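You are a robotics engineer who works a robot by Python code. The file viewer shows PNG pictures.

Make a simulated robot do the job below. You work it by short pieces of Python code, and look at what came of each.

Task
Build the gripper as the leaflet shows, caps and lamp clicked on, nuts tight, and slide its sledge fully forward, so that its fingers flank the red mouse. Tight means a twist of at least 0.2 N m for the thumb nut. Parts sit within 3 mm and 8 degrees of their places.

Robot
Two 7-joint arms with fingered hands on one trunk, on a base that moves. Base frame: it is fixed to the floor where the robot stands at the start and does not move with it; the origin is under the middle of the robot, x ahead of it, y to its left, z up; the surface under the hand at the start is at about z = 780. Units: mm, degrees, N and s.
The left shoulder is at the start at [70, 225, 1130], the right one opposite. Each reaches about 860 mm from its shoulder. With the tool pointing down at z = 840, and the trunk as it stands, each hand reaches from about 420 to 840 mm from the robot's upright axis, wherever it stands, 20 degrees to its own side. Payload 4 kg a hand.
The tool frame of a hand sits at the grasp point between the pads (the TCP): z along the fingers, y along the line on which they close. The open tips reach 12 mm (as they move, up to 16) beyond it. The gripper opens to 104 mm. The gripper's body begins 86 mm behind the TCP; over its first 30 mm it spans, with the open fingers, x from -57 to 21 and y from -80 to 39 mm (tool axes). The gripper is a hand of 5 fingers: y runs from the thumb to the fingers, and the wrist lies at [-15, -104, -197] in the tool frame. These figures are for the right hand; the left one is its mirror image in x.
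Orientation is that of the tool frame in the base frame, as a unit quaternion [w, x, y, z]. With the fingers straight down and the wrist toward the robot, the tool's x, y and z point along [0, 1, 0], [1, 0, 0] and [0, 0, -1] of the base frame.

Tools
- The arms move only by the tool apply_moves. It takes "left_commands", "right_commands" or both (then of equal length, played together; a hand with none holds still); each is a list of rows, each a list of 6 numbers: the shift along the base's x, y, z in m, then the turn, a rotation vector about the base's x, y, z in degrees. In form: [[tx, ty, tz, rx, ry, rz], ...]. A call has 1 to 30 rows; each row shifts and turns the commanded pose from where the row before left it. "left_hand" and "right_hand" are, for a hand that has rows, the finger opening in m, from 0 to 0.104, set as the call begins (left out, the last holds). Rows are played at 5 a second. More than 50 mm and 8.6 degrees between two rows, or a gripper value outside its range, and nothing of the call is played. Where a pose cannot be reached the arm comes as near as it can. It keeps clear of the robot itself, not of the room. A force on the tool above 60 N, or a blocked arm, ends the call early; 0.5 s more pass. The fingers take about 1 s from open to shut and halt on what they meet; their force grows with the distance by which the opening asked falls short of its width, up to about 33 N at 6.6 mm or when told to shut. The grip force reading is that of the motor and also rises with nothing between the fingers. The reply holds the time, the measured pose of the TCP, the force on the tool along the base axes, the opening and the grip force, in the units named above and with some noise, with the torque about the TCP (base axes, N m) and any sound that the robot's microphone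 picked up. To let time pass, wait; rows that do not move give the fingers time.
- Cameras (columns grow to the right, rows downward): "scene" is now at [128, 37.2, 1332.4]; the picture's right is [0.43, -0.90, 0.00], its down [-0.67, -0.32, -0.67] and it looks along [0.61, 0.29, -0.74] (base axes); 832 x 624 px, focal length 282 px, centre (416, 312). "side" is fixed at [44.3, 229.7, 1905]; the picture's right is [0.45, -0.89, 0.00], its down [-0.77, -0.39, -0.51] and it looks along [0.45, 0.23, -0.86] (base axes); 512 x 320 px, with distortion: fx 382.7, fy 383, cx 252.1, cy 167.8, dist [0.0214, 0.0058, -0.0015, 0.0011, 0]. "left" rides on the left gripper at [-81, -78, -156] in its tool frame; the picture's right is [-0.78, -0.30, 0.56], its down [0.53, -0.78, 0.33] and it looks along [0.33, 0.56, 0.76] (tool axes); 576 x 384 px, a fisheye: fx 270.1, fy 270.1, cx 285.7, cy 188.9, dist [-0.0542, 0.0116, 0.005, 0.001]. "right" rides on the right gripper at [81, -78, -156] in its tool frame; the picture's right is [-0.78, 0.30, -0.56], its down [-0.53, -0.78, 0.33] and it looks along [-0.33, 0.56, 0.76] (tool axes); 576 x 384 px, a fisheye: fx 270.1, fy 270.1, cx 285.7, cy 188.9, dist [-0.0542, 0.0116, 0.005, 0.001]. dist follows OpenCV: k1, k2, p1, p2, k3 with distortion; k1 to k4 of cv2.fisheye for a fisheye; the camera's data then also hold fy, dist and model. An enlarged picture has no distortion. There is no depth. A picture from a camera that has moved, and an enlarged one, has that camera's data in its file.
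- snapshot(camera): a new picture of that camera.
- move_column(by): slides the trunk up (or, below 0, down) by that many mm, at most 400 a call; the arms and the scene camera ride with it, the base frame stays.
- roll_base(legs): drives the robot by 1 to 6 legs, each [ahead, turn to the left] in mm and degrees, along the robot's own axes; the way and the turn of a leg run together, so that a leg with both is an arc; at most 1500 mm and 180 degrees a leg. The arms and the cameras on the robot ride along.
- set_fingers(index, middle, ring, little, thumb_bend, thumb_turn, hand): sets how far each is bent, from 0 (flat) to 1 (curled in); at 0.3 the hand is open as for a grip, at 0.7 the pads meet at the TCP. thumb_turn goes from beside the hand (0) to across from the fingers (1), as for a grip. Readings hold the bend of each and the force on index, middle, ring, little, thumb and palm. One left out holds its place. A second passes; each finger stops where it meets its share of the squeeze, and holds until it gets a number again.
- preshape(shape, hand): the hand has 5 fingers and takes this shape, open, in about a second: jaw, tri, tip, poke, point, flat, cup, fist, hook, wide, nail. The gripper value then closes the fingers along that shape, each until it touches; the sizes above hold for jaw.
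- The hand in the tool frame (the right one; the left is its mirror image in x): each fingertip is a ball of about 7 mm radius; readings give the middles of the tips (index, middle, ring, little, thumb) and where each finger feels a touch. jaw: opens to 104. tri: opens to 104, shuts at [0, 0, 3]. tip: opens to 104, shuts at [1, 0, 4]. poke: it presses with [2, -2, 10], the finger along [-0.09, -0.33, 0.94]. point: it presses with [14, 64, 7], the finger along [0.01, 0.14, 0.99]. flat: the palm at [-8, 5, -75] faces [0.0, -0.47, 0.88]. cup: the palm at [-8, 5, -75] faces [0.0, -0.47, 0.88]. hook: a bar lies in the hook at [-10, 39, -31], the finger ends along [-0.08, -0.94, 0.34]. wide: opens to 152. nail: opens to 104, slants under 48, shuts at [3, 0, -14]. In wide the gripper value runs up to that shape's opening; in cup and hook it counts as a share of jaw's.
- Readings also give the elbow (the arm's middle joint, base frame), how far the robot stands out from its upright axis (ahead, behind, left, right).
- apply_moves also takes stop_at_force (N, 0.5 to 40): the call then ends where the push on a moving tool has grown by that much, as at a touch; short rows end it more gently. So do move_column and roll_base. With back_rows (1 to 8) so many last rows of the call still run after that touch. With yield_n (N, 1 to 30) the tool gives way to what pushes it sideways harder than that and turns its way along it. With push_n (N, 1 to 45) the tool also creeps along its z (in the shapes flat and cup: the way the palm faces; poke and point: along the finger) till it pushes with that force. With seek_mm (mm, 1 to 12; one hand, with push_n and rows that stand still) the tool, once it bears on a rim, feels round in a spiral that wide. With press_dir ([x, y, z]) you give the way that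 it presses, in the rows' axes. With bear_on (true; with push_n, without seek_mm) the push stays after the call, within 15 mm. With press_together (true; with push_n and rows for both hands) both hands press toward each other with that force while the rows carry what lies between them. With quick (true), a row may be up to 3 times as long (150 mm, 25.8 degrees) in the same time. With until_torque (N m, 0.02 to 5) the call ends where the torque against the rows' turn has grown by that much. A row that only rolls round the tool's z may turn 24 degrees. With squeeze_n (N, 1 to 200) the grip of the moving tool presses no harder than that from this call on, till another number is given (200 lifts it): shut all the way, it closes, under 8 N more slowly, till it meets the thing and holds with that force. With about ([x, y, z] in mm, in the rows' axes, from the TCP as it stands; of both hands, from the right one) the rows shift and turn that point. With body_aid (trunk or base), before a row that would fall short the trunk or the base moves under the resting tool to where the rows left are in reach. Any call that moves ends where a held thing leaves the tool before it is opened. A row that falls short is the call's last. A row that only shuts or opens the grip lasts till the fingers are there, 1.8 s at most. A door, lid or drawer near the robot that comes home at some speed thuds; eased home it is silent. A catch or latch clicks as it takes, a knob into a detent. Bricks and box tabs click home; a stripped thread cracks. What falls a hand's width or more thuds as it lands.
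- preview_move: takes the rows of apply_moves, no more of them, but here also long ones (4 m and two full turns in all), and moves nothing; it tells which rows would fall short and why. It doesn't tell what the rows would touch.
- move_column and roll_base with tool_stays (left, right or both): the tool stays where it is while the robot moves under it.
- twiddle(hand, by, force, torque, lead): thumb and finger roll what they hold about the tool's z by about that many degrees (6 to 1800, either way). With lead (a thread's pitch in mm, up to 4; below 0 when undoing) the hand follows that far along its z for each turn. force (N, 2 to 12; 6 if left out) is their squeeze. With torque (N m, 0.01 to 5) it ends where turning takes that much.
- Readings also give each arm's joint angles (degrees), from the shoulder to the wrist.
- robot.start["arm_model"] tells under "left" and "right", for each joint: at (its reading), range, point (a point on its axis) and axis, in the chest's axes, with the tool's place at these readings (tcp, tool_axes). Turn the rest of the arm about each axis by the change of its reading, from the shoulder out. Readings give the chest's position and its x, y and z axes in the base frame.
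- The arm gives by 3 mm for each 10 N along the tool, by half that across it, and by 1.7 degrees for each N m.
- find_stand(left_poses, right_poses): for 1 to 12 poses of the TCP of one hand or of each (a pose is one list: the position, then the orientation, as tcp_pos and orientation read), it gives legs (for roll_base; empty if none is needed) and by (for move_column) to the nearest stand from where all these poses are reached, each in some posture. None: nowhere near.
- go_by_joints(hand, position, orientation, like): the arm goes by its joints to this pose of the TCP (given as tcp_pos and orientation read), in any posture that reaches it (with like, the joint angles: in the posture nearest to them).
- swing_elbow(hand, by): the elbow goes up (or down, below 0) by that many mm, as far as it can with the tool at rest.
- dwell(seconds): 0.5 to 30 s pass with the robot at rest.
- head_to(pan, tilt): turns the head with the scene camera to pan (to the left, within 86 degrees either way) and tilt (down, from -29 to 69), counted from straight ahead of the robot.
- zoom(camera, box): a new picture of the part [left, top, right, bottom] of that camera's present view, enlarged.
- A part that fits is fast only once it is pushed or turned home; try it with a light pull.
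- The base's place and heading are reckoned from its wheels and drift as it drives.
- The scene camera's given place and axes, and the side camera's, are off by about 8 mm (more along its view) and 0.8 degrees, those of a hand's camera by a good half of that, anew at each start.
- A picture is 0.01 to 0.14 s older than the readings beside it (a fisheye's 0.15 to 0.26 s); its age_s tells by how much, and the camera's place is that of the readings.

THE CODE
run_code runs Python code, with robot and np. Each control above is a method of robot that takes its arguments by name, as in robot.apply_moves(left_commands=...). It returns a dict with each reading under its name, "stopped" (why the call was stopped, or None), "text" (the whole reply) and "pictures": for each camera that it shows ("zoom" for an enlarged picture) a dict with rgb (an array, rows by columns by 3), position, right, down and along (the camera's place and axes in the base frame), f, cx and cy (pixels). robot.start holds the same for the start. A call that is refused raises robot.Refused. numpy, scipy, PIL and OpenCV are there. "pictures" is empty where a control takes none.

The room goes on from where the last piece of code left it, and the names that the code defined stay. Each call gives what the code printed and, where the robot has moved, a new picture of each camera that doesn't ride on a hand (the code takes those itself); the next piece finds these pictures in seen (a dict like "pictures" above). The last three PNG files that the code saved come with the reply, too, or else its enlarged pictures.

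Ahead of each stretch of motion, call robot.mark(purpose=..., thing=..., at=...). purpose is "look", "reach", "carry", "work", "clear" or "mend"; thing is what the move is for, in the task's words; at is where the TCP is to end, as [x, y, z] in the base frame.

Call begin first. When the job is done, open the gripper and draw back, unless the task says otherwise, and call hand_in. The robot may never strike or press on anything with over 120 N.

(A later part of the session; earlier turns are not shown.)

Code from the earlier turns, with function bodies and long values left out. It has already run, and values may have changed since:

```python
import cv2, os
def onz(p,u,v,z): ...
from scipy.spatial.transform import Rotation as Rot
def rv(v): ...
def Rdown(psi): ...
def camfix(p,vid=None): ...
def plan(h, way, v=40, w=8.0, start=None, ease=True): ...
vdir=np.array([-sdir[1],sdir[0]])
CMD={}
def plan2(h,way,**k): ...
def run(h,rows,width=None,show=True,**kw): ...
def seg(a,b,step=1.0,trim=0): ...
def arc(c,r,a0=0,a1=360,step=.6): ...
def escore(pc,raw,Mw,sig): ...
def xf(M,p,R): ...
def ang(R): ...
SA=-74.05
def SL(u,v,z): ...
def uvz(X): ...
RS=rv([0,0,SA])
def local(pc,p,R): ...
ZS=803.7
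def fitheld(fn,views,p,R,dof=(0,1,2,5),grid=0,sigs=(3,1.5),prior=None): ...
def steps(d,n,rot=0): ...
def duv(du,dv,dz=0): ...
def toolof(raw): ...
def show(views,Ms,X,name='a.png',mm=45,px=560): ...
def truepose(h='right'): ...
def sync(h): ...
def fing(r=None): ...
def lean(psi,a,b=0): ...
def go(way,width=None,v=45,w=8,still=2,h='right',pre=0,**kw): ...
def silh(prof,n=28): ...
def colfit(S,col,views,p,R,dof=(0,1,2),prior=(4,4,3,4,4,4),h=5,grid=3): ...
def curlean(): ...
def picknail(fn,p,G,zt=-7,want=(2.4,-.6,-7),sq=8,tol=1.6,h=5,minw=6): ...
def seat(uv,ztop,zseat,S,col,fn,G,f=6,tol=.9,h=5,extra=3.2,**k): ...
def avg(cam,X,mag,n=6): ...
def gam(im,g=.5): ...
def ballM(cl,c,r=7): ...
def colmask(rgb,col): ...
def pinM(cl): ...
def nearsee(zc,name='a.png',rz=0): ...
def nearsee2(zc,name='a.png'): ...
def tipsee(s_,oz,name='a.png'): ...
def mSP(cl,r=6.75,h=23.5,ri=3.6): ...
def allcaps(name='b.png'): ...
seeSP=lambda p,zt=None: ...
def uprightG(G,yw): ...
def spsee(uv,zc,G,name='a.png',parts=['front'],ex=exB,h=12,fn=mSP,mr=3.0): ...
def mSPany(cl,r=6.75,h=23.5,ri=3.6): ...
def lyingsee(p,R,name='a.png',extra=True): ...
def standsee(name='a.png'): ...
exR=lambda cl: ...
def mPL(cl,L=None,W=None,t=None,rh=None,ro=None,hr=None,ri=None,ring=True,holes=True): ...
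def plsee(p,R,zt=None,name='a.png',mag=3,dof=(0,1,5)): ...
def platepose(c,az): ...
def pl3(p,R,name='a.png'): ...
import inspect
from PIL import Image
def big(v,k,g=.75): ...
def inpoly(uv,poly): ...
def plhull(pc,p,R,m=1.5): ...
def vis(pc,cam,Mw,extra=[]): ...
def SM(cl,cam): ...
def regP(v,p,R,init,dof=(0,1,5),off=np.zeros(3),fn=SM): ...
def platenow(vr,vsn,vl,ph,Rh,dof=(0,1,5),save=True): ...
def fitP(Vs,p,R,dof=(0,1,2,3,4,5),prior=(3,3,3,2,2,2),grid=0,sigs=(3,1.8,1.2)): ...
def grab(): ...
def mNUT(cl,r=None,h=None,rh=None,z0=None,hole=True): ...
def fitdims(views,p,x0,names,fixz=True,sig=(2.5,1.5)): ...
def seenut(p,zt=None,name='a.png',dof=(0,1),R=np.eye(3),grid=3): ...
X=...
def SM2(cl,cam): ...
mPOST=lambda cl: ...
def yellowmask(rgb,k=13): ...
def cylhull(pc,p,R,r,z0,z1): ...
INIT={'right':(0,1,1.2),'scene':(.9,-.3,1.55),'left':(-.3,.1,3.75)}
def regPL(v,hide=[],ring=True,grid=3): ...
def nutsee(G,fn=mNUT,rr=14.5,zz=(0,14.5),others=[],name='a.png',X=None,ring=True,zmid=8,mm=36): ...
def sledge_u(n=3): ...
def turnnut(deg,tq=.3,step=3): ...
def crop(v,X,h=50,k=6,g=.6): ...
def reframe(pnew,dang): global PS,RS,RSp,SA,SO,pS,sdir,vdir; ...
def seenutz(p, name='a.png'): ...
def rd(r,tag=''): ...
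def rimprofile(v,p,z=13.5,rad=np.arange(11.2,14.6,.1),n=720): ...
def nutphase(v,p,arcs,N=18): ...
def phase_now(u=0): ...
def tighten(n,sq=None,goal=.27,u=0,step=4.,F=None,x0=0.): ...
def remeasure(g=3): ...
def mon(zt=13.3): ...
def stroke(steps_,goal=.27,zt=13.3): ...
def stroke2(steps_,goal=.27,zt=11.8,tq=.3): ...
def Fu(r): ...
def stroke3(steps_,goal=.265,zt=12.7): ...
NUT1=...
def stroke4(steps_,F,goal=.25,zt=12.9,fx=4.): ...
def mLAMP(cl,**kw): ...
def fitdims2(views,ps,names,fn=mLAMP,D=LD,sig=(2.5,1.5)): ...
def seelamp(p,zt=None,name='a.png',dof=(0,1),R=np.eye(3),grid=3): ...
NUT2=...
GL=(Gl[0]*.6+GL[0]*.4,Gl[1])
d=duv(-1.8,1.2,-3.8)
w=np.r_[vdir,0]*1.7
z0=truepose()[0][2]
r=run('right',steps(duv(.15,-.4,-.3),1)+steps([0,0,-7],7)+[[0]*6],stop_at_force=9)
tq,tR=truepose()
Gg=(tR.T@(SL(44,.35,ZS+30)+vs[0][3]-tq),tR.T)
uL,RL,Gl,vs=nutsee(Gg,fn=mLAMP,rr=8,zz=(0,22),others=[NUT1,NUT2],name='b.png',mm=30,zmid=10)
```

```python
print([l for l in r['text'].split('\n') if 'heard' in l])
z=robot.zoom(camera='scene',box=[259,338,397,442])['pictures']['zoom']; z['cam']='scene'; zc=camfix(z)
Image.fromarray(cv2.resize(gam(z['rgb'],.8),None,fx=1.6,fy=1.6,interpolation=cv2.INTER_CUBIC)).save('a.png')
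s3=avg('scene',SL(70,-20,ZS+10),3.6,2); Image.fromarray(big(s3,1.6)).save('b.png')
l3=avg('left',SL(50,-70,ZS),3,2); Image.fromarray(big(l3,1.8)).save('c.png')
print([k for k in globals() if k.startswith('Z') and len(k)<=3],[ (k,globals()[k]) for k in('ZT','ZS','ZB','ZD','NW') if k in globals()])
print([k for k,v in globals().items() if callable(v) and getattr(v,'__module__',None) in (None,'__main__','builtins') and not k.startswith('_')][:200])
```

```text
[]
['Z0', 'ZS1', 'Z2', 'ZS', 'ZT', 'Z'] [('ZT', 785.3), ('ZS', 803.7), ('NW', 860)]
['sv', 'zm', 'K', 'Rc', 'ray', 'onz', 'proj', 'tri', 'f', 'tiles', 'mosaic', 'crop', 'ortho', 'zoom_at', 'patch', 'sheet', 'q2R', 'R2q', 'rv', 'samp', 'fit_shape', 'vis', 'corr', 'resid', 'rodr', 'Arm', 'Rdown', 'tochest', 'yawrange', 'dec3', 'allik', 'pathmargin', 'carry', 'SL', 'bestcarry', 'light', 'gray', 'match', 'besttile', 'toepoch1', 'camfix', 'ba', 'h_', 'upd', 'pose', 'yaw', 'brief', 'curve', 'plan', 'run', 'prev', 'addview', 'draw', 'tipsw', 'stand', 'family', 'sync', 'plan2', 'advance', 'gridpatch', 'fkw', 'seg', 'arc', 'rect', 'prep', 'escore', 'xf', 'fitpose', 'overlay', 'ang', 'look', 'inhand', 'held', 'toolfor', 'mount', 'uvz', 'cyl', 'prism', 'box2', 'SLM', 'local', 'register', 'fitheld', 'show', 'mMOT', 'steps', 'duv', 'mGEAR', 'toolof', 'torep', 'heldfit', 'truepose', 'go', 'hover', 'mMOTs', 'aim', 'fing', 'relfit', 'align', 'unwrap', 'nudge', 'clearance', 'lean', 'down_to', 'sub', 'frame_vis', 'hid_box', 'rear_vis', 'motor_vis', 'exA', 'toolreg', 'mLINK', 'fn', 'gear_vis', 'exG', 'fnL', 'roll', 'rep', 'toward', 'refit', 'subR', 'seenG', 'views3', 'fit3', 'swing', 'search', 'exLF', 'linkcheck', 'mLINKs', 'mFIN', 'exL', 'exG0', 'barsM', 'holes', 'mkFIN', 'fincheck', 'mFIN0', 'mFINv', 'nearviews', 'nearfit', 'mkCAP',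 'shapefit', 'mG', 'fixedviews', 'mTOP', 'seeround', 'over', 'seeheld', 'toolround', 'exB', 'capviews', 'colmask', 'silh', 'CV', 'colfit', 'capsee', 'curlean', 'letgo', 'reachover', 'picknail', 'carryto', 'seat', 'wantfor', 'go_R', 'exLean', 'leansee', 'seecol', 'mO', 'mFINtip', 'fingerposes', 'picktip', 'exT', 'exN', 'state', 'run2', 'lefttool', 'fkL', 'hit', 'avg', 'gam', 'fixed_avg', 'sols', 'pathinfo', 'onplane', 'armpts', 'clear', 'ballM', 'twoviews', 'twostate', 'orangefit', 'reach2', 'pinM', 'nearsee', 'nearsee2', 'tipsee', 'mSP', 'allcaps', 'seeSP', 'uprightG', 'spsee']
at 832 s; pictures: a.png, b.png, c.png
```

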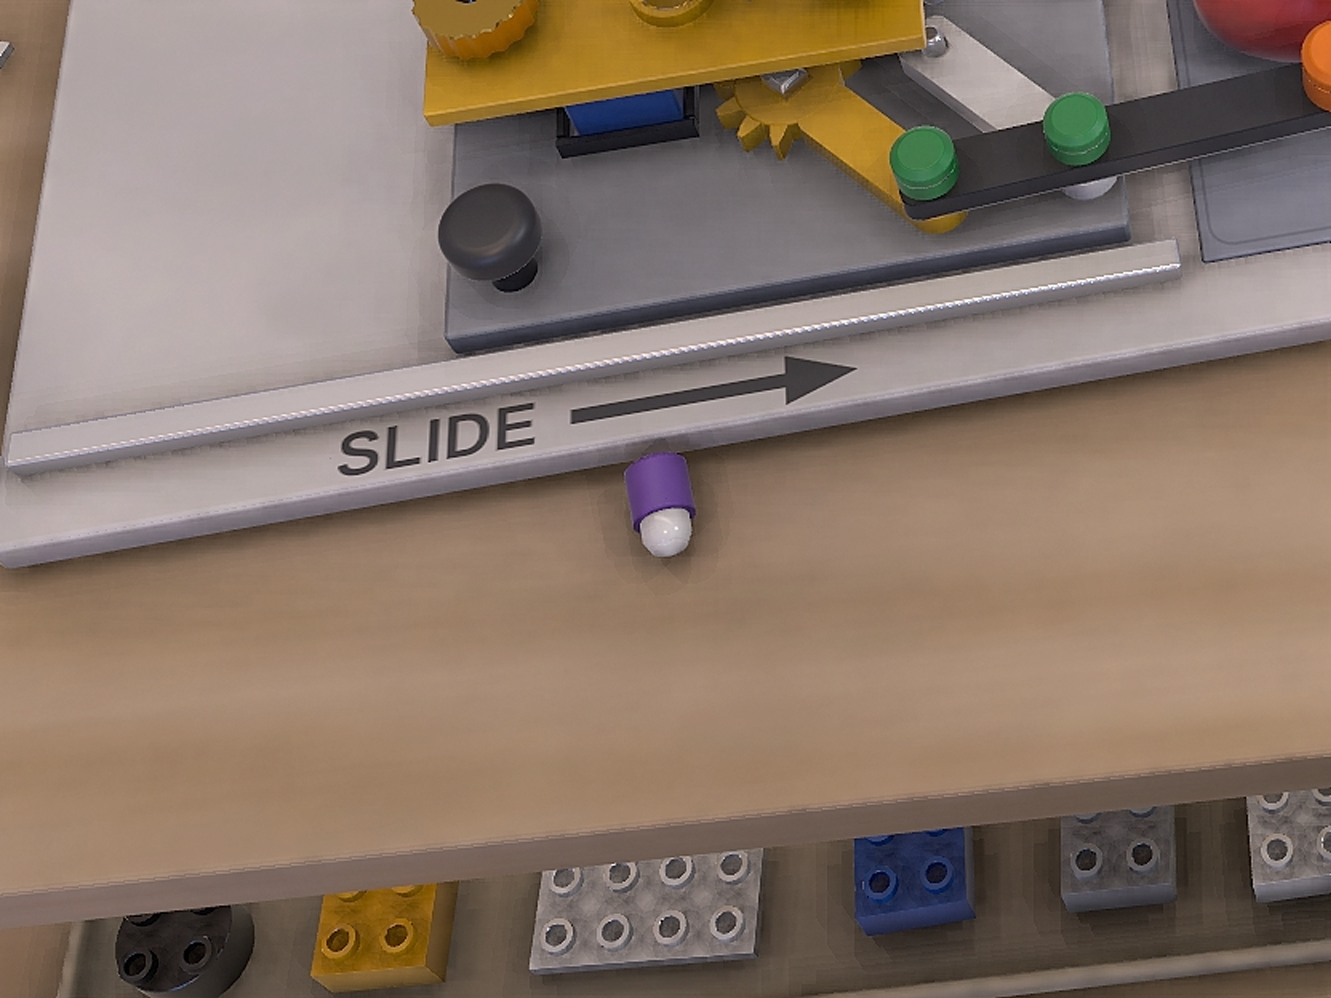

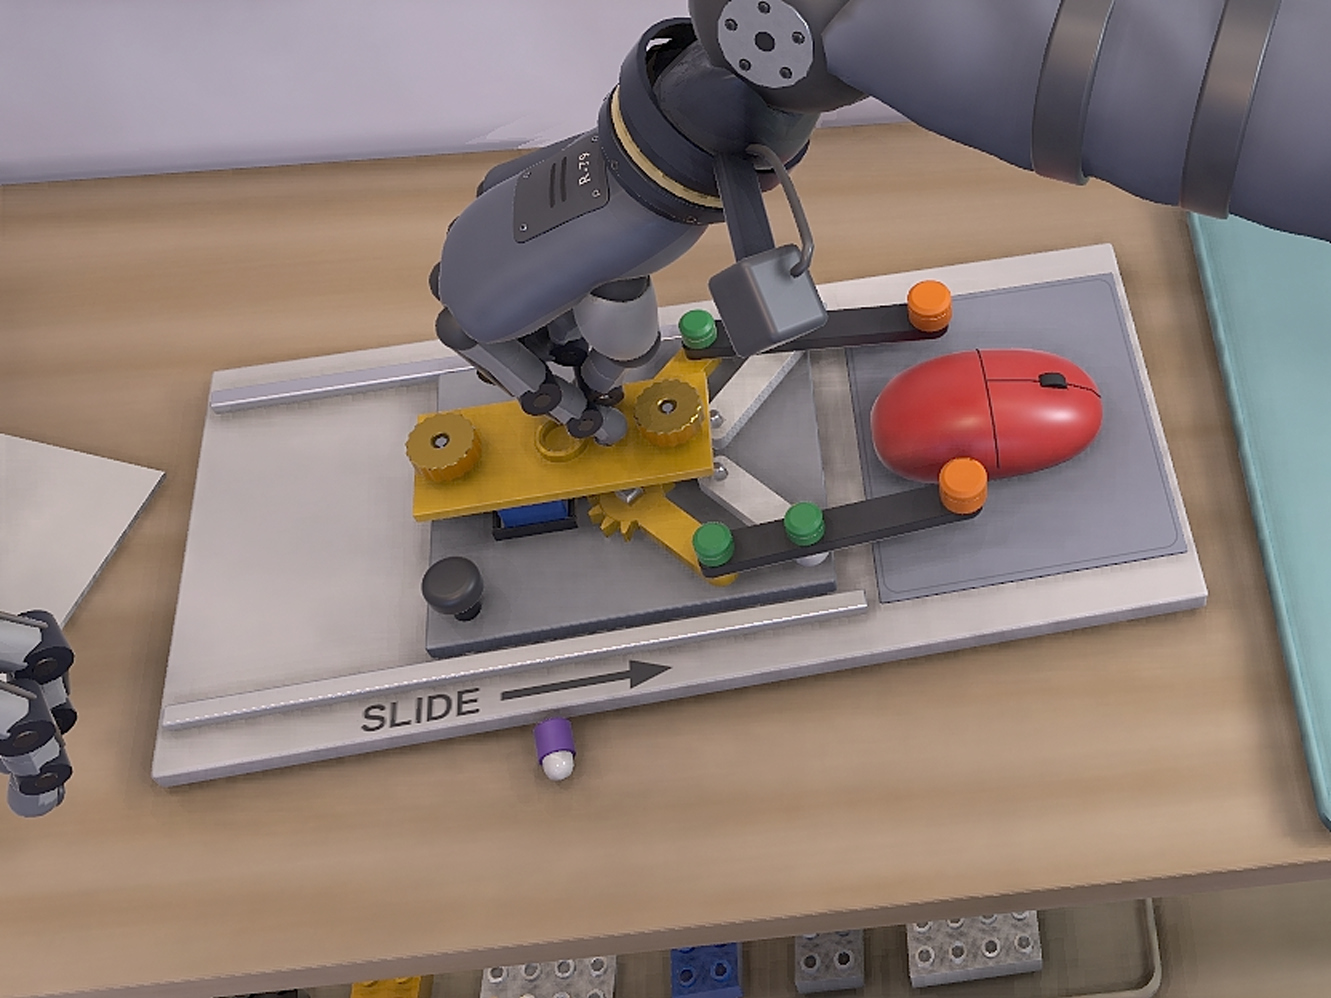

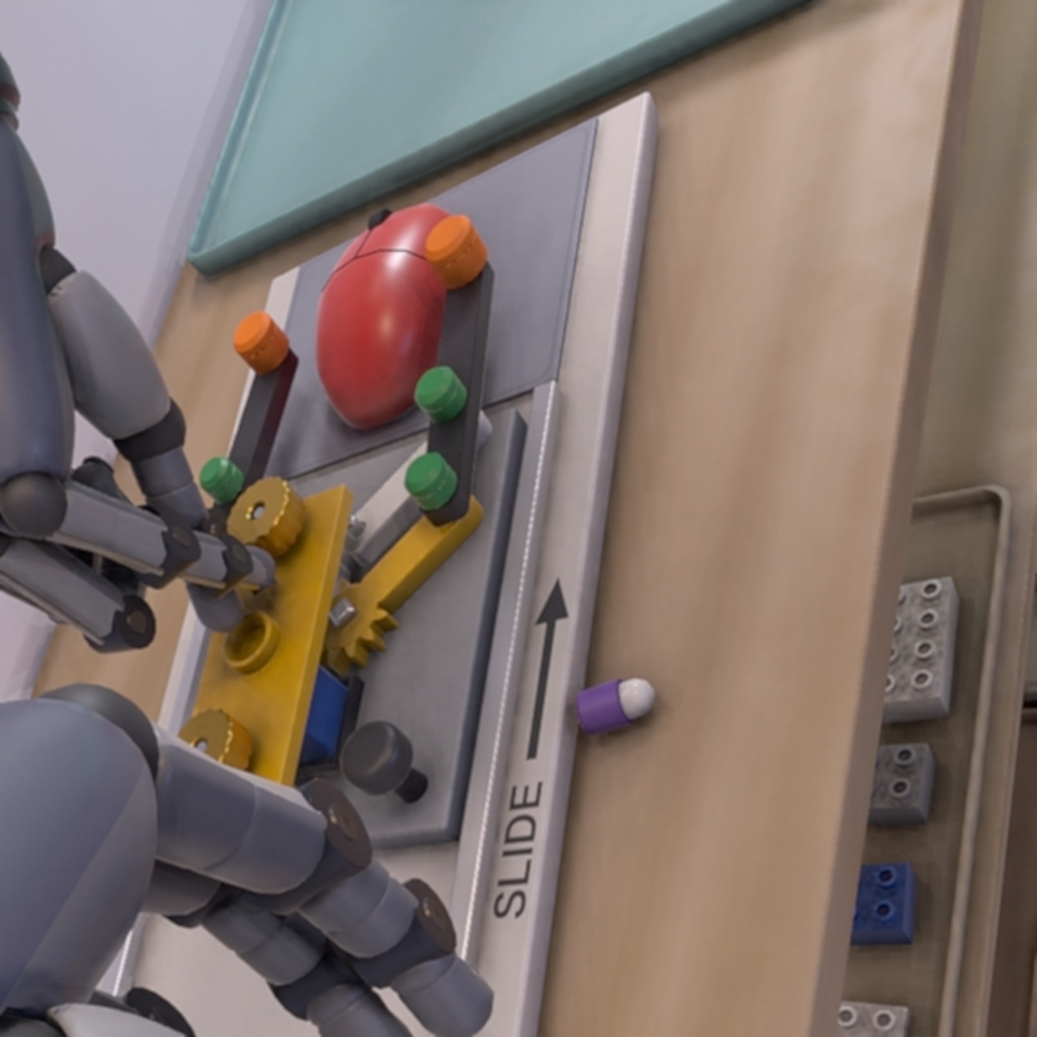

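```python
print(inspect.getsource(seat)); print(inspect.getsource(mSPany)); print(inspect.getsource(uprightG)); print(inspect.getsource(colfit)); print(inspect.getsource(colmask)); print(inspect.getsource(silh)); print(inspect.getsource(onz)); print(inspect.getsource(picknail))
X=onz(zc,np.array([661,490])/1.6,789); print(X,uvz(np.ravel(X)))
```

```text
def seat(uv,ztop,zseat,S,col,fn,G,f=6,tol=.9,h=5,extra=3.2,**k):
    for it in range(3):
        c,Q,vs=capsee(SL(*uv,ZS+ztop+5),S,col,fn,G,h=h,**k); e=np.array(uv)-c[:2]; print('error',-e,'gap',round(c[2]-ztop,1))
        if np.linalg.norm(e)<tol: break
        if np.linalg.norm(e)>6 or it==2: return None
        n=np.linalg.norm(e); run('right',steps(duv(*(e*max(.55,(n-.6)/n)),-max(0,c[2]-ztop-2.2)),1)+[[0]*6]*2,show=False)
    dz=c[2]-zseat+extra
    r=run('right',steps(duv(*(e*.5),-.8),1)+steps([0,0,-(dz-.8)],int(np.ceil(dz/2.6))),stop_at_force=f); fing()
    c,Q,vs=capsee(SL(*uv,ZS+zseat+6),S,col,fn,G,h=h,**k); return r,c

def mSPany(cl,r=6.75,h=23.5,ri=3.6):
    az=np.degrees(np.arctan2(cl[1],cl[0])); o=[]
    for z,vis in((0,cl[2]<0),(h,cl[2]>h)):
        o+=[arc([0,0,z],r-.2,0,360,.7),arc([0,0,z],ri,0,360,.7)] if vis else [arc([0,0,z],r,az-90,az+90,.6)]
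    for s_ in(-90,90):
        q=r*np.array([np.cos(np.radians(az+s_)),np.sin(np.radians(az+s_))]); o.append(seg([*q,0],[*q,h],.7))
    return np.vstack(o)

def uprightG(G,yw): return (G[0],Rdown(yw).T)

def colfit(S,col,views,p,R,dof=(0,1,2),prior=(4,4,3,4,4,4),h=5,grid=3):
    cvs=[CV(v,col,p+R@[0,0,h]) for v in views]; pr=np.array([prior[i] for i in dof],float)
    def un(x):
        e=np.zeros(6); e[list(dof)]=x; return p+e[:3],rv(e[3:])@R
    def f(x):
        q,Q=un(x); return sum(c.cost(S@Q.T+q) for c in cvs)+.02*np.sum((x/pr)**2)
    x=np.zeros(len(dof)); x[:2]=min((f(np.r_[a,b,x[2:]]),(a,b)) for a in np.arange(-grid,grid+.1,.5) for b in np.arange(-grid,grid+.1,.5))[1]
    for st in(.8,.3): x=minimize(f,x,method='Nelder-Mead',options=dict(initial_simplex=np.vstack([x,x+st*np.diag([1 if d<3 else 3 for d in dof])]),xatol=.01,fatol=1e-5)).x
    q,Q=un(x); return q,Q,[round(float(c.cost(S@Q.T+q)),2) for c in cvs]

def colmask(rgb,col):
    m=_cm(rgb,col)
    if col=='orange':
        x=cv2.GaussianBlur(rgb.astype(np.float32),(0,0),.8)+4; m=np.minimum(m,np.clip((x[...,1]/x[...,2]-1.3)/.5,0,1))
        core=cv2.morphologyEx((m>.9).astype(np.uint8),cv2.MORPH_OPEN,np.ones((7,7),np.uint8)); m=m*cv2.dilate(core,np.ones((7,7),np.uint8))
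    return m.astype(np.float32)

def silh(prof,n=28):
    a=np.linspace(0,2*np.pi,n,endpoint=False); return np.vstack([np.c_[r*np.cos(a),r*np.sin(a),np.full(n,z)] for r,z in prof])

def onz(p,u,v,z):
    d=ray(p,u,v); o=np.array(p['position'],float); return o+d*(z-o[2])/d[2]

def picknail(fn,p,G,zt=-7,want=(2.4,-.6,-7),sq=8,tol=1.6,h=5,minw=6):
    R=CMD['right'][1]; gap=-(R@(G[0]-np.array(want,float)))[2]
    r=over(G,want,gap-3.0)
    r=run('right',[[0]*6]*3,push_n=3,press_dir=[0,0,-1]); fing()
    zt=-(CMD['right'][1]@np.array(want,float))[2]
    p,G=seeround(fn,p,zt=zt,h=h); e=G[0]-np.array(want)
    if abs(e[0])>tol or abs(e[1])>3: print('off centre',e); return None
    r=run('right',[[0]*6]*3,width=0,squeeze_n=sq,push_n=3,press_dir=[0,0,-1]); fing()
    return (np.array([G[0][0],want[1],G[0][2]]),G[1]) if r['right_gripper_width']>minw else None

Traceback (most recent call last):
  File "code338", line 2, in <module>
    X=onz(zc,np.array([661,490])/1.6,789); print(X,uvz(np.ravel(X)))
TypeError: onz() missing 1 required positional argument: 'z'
at 832 s; pictures: none, as the robot has not moved
```

```python
X=onz(zc,661/1.6,490/1.6,789); print(X,uvz(X))
def mLAMPany(cl,r=6.95,h=14.3,rd=5.55,zc=16.9):
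    az=np.degrees(np.arctan2(cl[1],cl[0])); o=[]
    o.append(arc([0,0,0.2],r-.1,0,360,.5) if cl[2]<0 else arc([0,0,.2],r,az-90,az+90,.4))
    o.append(arc([0,0,h-.2],r,az-115,az+115,.45) if cl[2]>h else arc([0,0,h-.2],r,az-90,az+90,.4))
    if cl[2]>h: o.append(arc([0,0,h],rd,az-85,az+85,.5))
    for s_ in(-90,90):
        e=np.array([np.cos(np.radians(az+s_)),np.sin(np.radians(az+s_))]); o.append(seg([*(r*e),0],[*(r*e),h],.4))
    c=np.array([0,0,zc]); d=cl-c; d/=np.linalg.norm(d); a=np.cross(d,[0,0,1]); a/=np.linalg.norm(a); b=np.cross(a,d); t=np.radians(np.arange(5,176,5.))
    o.append(np.c_[c+(rd-.15)*(np.cos(t)[:,None]*a+np.sin(t)[:,None]*b),-np.sin(t)[:,None]*a+np.cos(t)[:,None]*b])
    return np.vstack(o)
def Raxis(a):
    a=np.array(a,float); a/=np.linalg.norm(a); x=np.cross([0,0,1.],a) if abs(a[2])<.95 else np.cross([0,1.,0],a); x/=np.linalg.norm(x); return np.c_[x,np.cross(a,x),a]
VV=[avg('scene',X,6,4),avg('left',X,6,4),avg('side',X,6,4)]
for i,cam in enumerate(('scene','left')):
    q=dict(VV[i][0]); q['position']=VV[i][0]['position']-np.array(INIT[cam])+np.array(INIT['scene']); VV[i]=(q,VV[i][1])
aL=-np.r_[vdir,0]; R0=Raxis(aL); p0_=X-aL*9
pl,Rl,Ms=fitheld(mLAMPany,VV[:1],p0_,R0,dof=(0,1,5),grid=3,sigs=(3,1.8)); print(uvz(pl),ang(np.c_[Rl[:,2],Rl[:,0],Rl[:,1]])-SA)
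for zz in(787,789,791,793):
    dd=pl-VV[0][0]['position']; pz=pl+dd*(zz-pl[2])/dd[2]; print(zz,[round(float(escore(v[0],v[1],xf(mLAMPany(local(v[0],pz,Rl)),pz,Rl),2)),2) for v in VV])
pl,Rl,Ms=fitheld(mLAMPany,VV[:2],pl,Rl,dof=(0,1,2,5),grid=2,sigs=(4,2.5,1.5)); print(pl,uvz(pl),'axis',RS.T@Rl[:,2])
show(VV,[xf(mLAMPany(local(v[0],pl,Rl)),pl,Rl) for v in VV],pl+Rl[:,2]*9,mm=26,px=640)
e1=onz(zc,560/1.6,466/1.6,782+1.5); e2=onz(zc,800/1.6,429/1.6,782+1.5); print('board foot',uvz(e1),uvz(e2)); print('bench edge',uvz(onz(zc,660/1.6,824/1.6,783.5)))
```

```text
[392.13 672.18 789.  ] [  20.6  -105.03  789.  ]
[ 18.99 -99.01 789.  ] -80.25362857051918
787 [1.61, 0.89, 1.64]
789 [1.6, 1.27, 1.64]
791 [1.6, 1.09, 1.64]
793 [1.59, 0.92, 1.64]
[397.02 675.53 788.82] [ 18.9  -99.35 788.82] axis [ 0.18 -0.98  0.  ]
board foot [ -3.96 -92.33 783.5 ] [ 51.48 -92.98 783.5 ]
bench edge [  19.56 -179.11  783.5 ]
at 832 s; pictures: a.png
```

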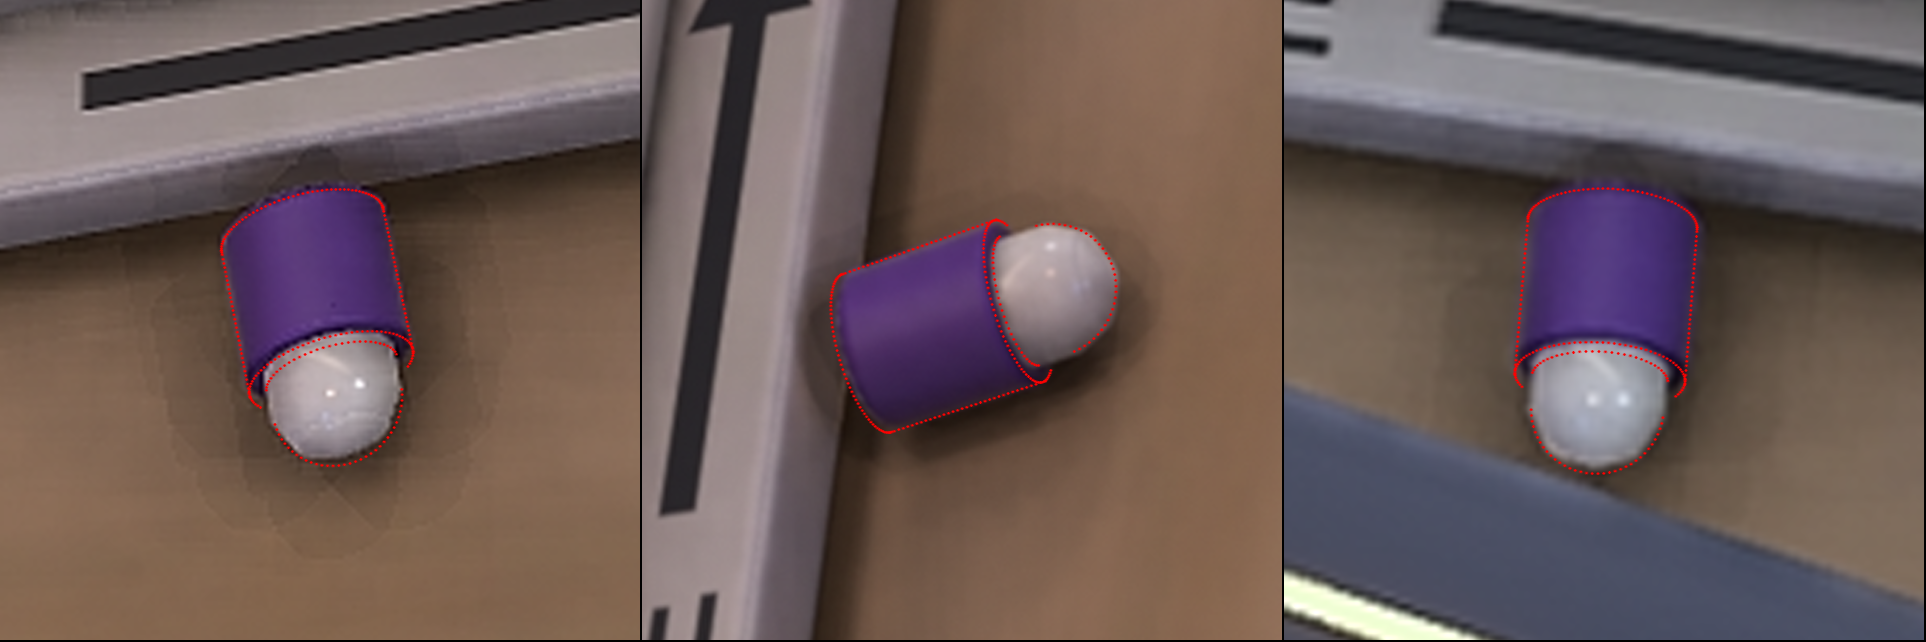

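```python
aL=Rl[:,2].copy(); aL[2]=0; aL/=np.linalg.norm(aL); ywK=(np.degrees(np.arctan2(aL[1],aL[0]))+270)%360; AL=64; print(ywK)
lnK=lean(ywK,-AL); RK=rv(lnK)@Rdown(ywK); print('tool axes',RK.T, 'lamp axis in tool',RK.T@aL)
pinch=pl+aL*9.5+[-1.3,1.3,0]; BALL=np.array([.6,-.9,3.4]); finK=pinch+[0,0,.6]-RK@BALL; print(finK)
sync('right'); p0=CMD['right'][0]; y0,l0=curlean()
wayK=[(p0+[0,0,30],y0,l0),(p0+duv(-5,-55,42),y0+5,lnK*.38),(finK+aL*8+[0,0,62],ywK,lnK*.85),(finK+[0,0,26],ywK,lnK)]
rows=plan2('right',wayK+[(finK,ywK,lnK)],v=30,w=8); print(len(rows)); print(robot.preview_move(right_commands=rows)['text'])
lnD=lean(108,90-AL); RD=rv(lnD)@Rdown(108); print('axis at place',RD@RK.T@aL)
finD=SL(32,0,ZS+29+5+9.5+6)-RD@BALL
rows2=plan('right',[(finK+[0,0,40],ywK,lnK*.9),(SL(28,-60,885),112,lean(112,-15)),(finD+[0,0,15],108,lnD*.9),(finD,108,lnD)],start=(finK,RK),v=30,w=8); print(len(rows2))
def merge(rows,k):
    pr=[]
    for i in range(0,len(rows),k):
        a=np.array(rows[i:i+k],float); R=np.eye(3)
        for x in a: R=rv(x[3:])@R
        pr.append([float(t) for t in np.r_[a[:,:3].sum(0),np.degrees(Rot.from_matrix(R).as_rotvec())]])
    return pr
print(robot.preview_move(right_commands=merge(rows+rows2,2))['text'])
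```

```text
118.29841968623822
tool axes [[-0.39 -0.21 -0.9 ]
 [-0.47  0.88 -0.  ]
 [ 0.79  0.43 -0.44]] lamp axis in tool [ 0.44 -0.   -0.9 ]
[384.47 671.79 791.45]
11
every row is in reach
right fingertips at the last pose, as now bent (base frame): [[386.0, 662.0, 788.0], [345.0, 648.0, 825.0], [348.0, 644.0, 843.0], [349.0, 644.0, 856.0], [383.0, 676.0, 797.0]]
axis at place [-0. -0.  1.]
13
every row is in reach
right fingertips at the last pose, as now bent (base frame): [[495.0, 685.0, 861.0], [529.0, 703.0, 904.0], [547.0, 704.0, 903.0], [560.0, 708.0, 902.0], [500.0, 700.0, 857.0]]
at 832 s; pictures: scene, side
```

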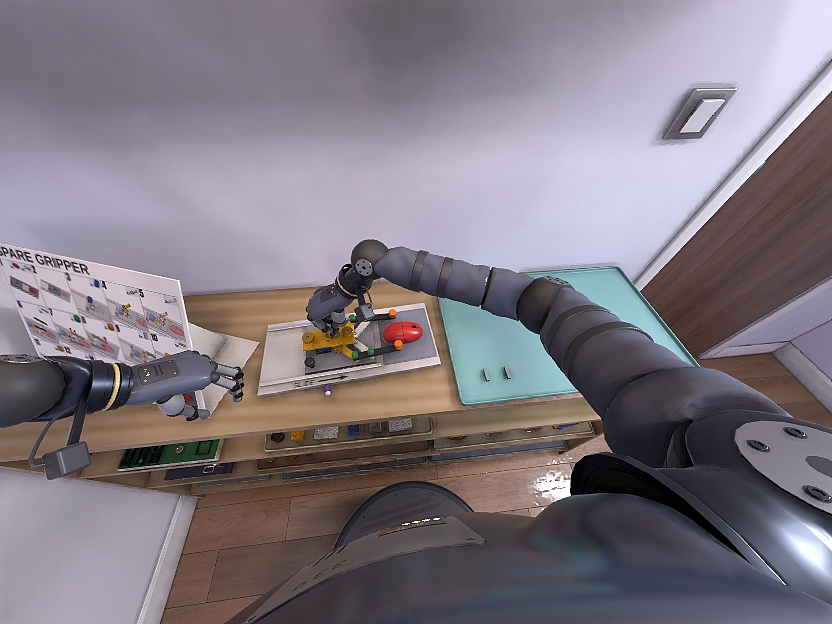

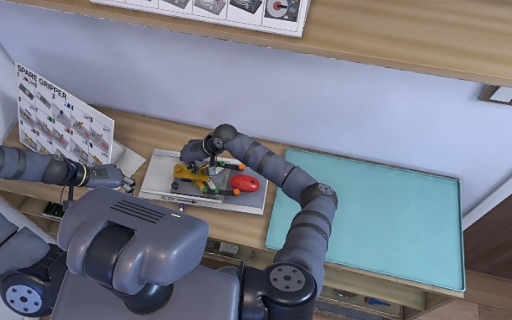

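```python
from PIL import Image
a=robot.snapshot(camera='scene')['pictures']['scene']; b=robot.snapshot(camera='side')['pictures']['side']; c=robot.snapshot(camera='left')['pictures']['left']; d=robot.snapshot(camera='right')['pictures']['right']
W=Image.new('RGB',(1408,944))
W.paste(Image.fromarray(a['rgb']),(0,0)); W.paste(Image.fromarray(b['rgb']),(0,624)); W.paste(Image.fromarray(c['rgb']),(832,0)); W.paste(Image.fromarray(d['rgb']),(832,384))
W.save('a.png')
```

```text
at 832 s; pictures: a.png
```

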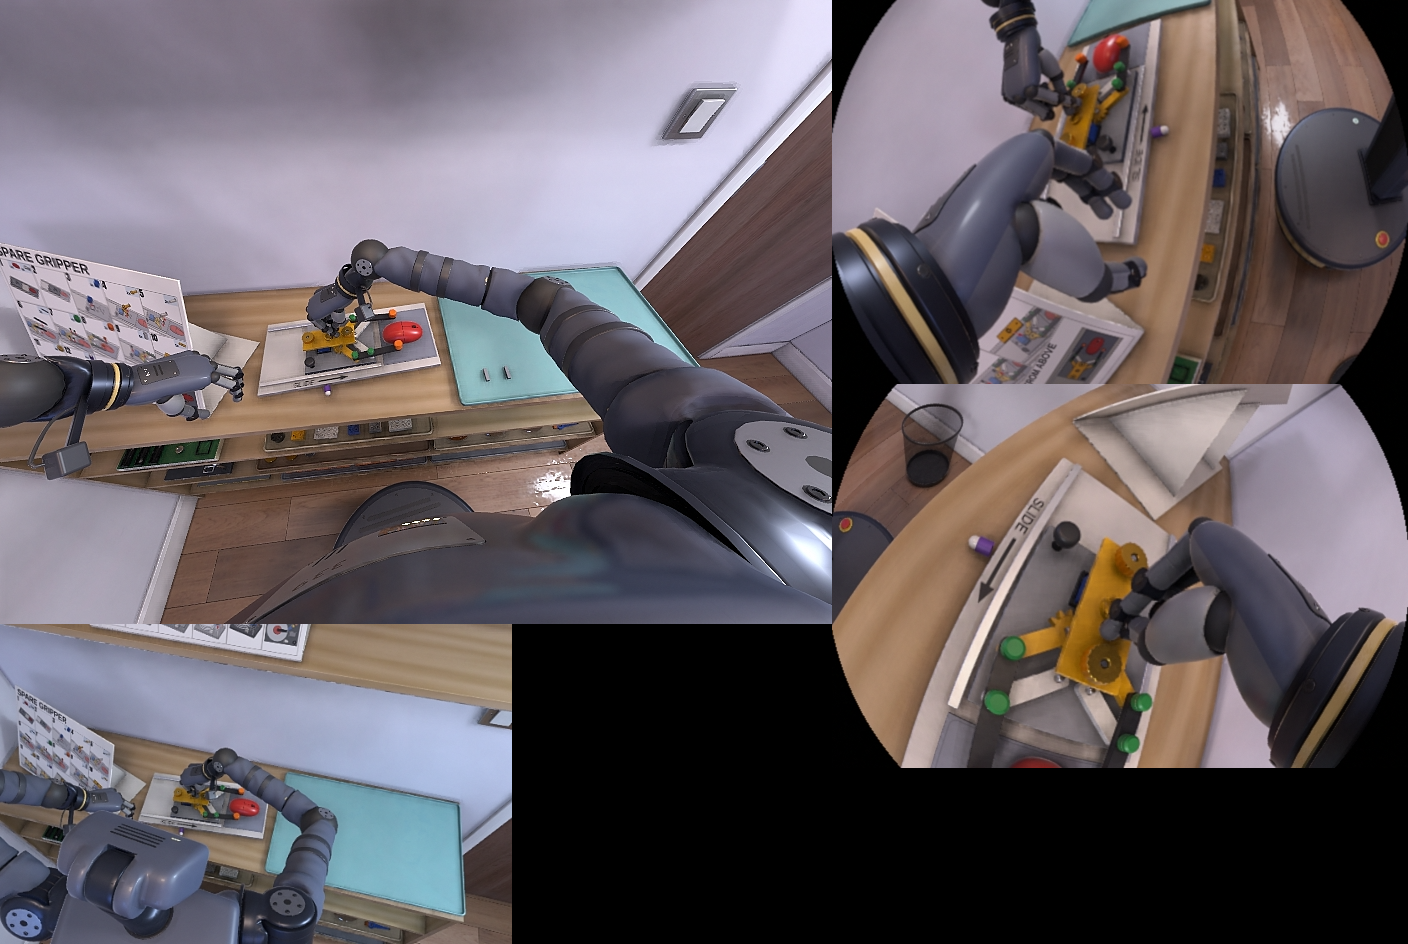

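```python
robot.mark(purpose='mend',thing='lamp',at=[float(x) for x in finK])
p0,y0,t0=wayK[0]
r=go([(p0-[0,0,8],y0,t0)],v=15,w=8,still=0)
r=go(wayK[1:3]+[(wayK[3][0]+[-4,-2,6],)+tuple(wayK[3][1:])],width=28,v=30,w=8,still=2)
print(r['right_finger tips'] if 'right_finger tips' in r else [k for k in r.keys()])
```

```text
rows 3 wall 146
t=833.5 stop=None p=[501.6 684.  869.4] yaw=105.99 tilt=[1.91 0.38] F=[-0.6, -0.2, -0.2] T=[-0.03, -0.01, -0.01] w=0.0 g=11.8 ff=[0.0, 0.0, 0.0, 0.0, 0.1, 0.1]
   q=[61.0, 18.6, -71.1, 84.3, 78.6, -59.9, -27.5] chest z=1193.2
   >> right joints allow a turn about the tool's z of: [120.0, -90.0]
   cmd-meas [ 0.14  0.16 -1.38]
rows 12 wall 146
t=836.0 stop=None p=[379.5 670.9 825.5] yaw=118.61 tilt=[ 30.57 -56.3 ] F=[-0.5, -0.6, 0.0] T=[0.0, 0.01, -0.01] w=30.9 g=0.0 ff=[0.0, 0.1, 0.1, 0.0, 0.0, 0.1]
   q=[32.6, 23.7, -89.5, 115.7, -27.5, -49.2, -5.6] chest z=1193.2
   >> right joints allow a turn about the tool's z of: [120.0, -130.0]
   cmd-meas [ 0.97 -1.11 -2.05]
['stopped', 'text', 'time', 'left_tcp_pos', 'left_orientation', 'left_contact_force', 'left_mean force', 'left_ft_torque', 'left_gripper_width', 'left_grasp_force', 'left_shape', 'left_bend', 'left_finger forces', 'left_fingertips', 'left_joint angles', 'left_elbow', 'right_tcp_pos', 'right_orientation', 'right_contact_force', 'right_mean force', 'right_ft_torque', 'right_gripper_width', 'right_grasp_force', 'right_shape', 'right_bend', 'right_finger forces', 'right_fingertips', 'right_joint angles', 'right_elbow', "right joints allow a turn about the tool's z of", 'trunk travel left (down, up)', 'robot x, y, heading', 'stands out', 'chest position', 'chest axes', 'head pan, tilt', 'pictures']
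at 836 s; pictures: scene, side
```

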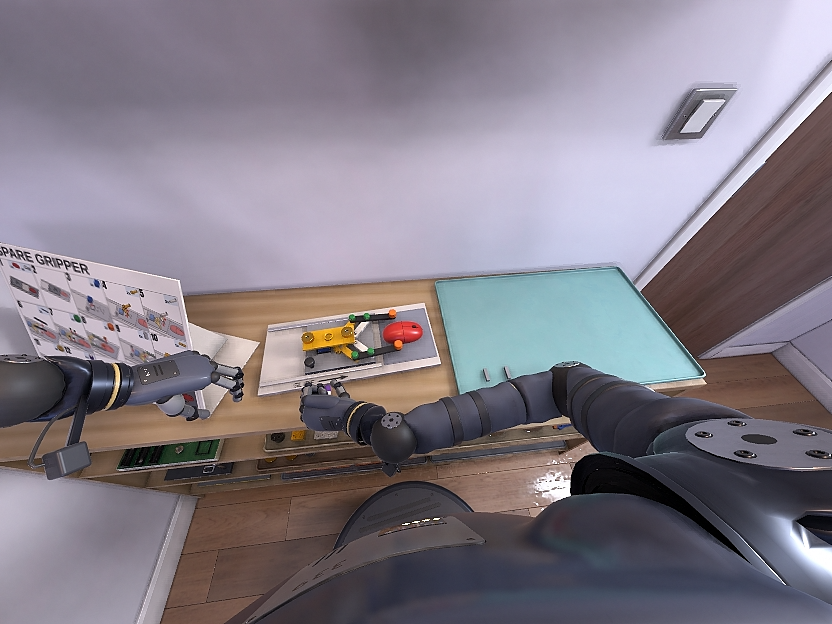

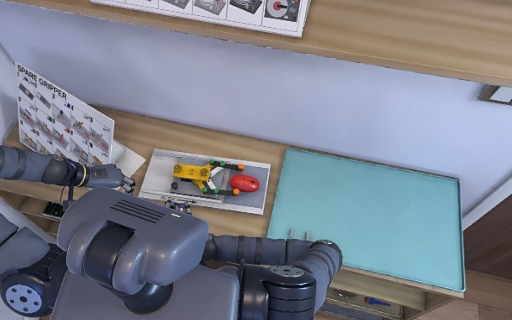

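```python
print(r['right_fingertips'], r['right_bend'])
X=pl+aL*8
vr=avg('right',X+[0,0,10],3,4); vl_=avg('left',X+[0,0,10],5,4); vs_=avg('scene',X+[0,0,10],6,4)
pr,Rr,Mr=fitheld(mLAMPany,[vr,vl_],pl,Rl,dof=(0,1,2),grid=2,sigs=(2.5,1.5),prior=(3,3,3))
print(pr,pr-pl)
tq,tR=truepose(); print('tcp',tq,'lamp in tool',tR.T@(pr-tq),tR.T@aL)
tips=np.array(r['right_fingertips'])
show([vr,vl_,vs_],Mr+[xf(mLAMPany(local(vs_[0],pl,Rl)),pl,Rl)],X+[0,0,15],mm=45,px=660,name='a.png')
o=remeasure(14)
```

```text
[[0.9, 21.1, 3.7], [-8.5, -4.6, -47.8], [-24.4, -7.2, -56.8], [-36.3, -7.1, -62.6], [-0.1, -22.9, 3.2]] [0.59, 0.93, 0.95, 0.96, 0.58, 1.0]
[397.35 678.18 787.98] [ 0.32  2.66 -0.84]
tcp [378.75 671.48 825.22] lamp in tool [24.83 -3.01 33.94] [ 0.44  0.01 -0.9 ]
scene [-11.47   0.58   0.  ] 0.61
left [-9.67  1.54  0.  ] 0.41
at 836 s; pictures: a.png, b.png
```

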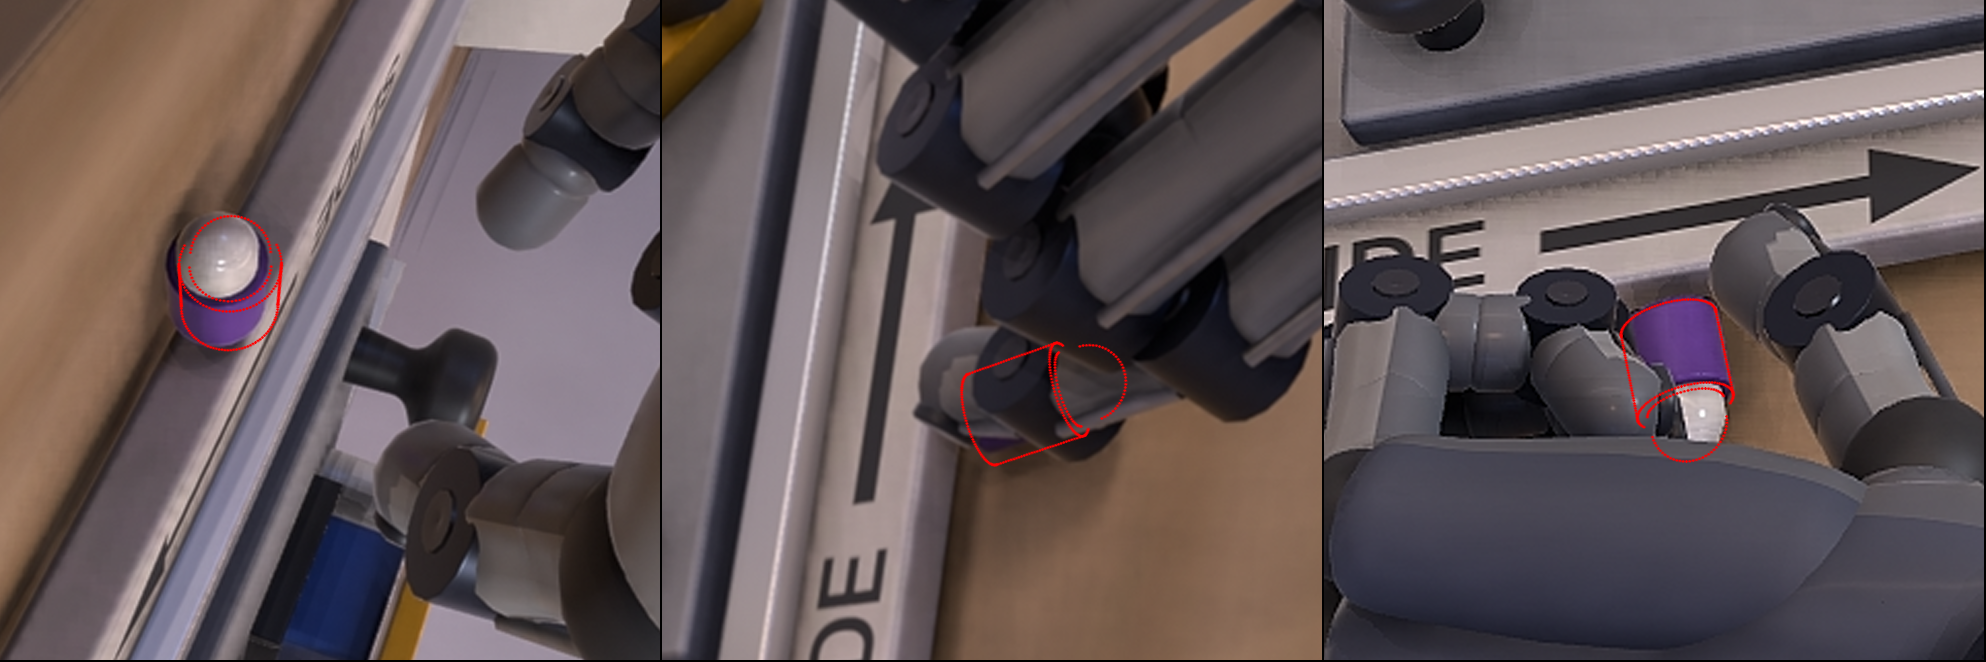

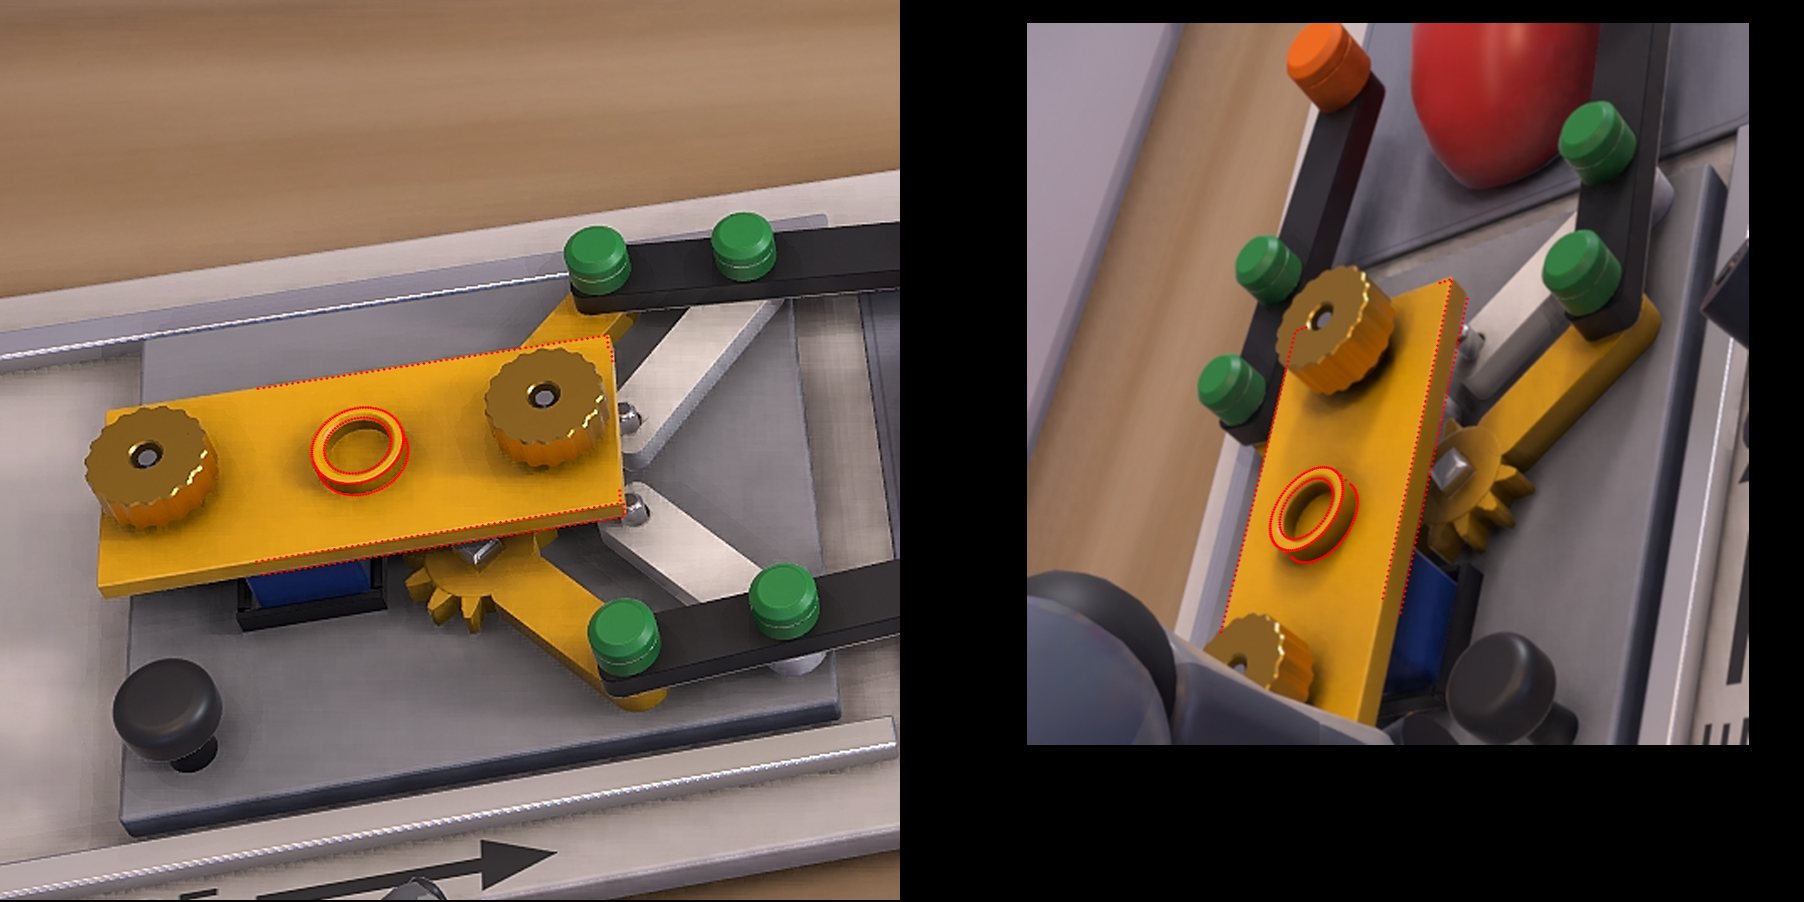

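```python
PLS=o
pr,Rr,Mr=fitheld(mLAMPany,[vr,vs_],pl-[0,0,1.5],Rl,dof=(0,1,2),grid=3,sigs=(2.5,1.5),prior=(4,4,4))
print(pr,pr-pl)
tq,tR=toolof(vr[1]); print('tcp',tq,'lamp in tool',tR.T@(pr-tq),tR.T@aL)
def ball(pc,c,r=7.):
    d=pc['position']-c; d/=np.linalg.norm(d); a=np.cross(d,[0,0,1.]); a/=np.linalg.norm(a); b=np.cross(a,d); t=np.radians(np.arange(0,360,6.))
    return np.c_[c+r*(np.cos(t)[:,None]*a+np.sin(t)[:,None]*b),-np.sin(t)[:,None]*a+np.cos(t)[:,None]*b]
Ms=[np.vstack([M]+[ball(v[0],tq+tR@tips[i]) for i in(0,4)]) for M,v in zip(Mr,[vr,vs_])]
vv=[(v[0],dict(v[1],rgb=gam(v[1]['rgb'],.7))) for v in (vr,vs_)]
show(vv,Ms,X+[0,0,17],mm=45,px=960,name='a.png')
```

```text
[397.52 677.96 786.2 ] [ 0.5   2.43 -2.62]
tcp [378.75 671.48 825.22] lamp in tool [26.41 -3.29 34.77] [ 0.44  0.01 -0.9 ]
at 836 s; pictures: a.png
```

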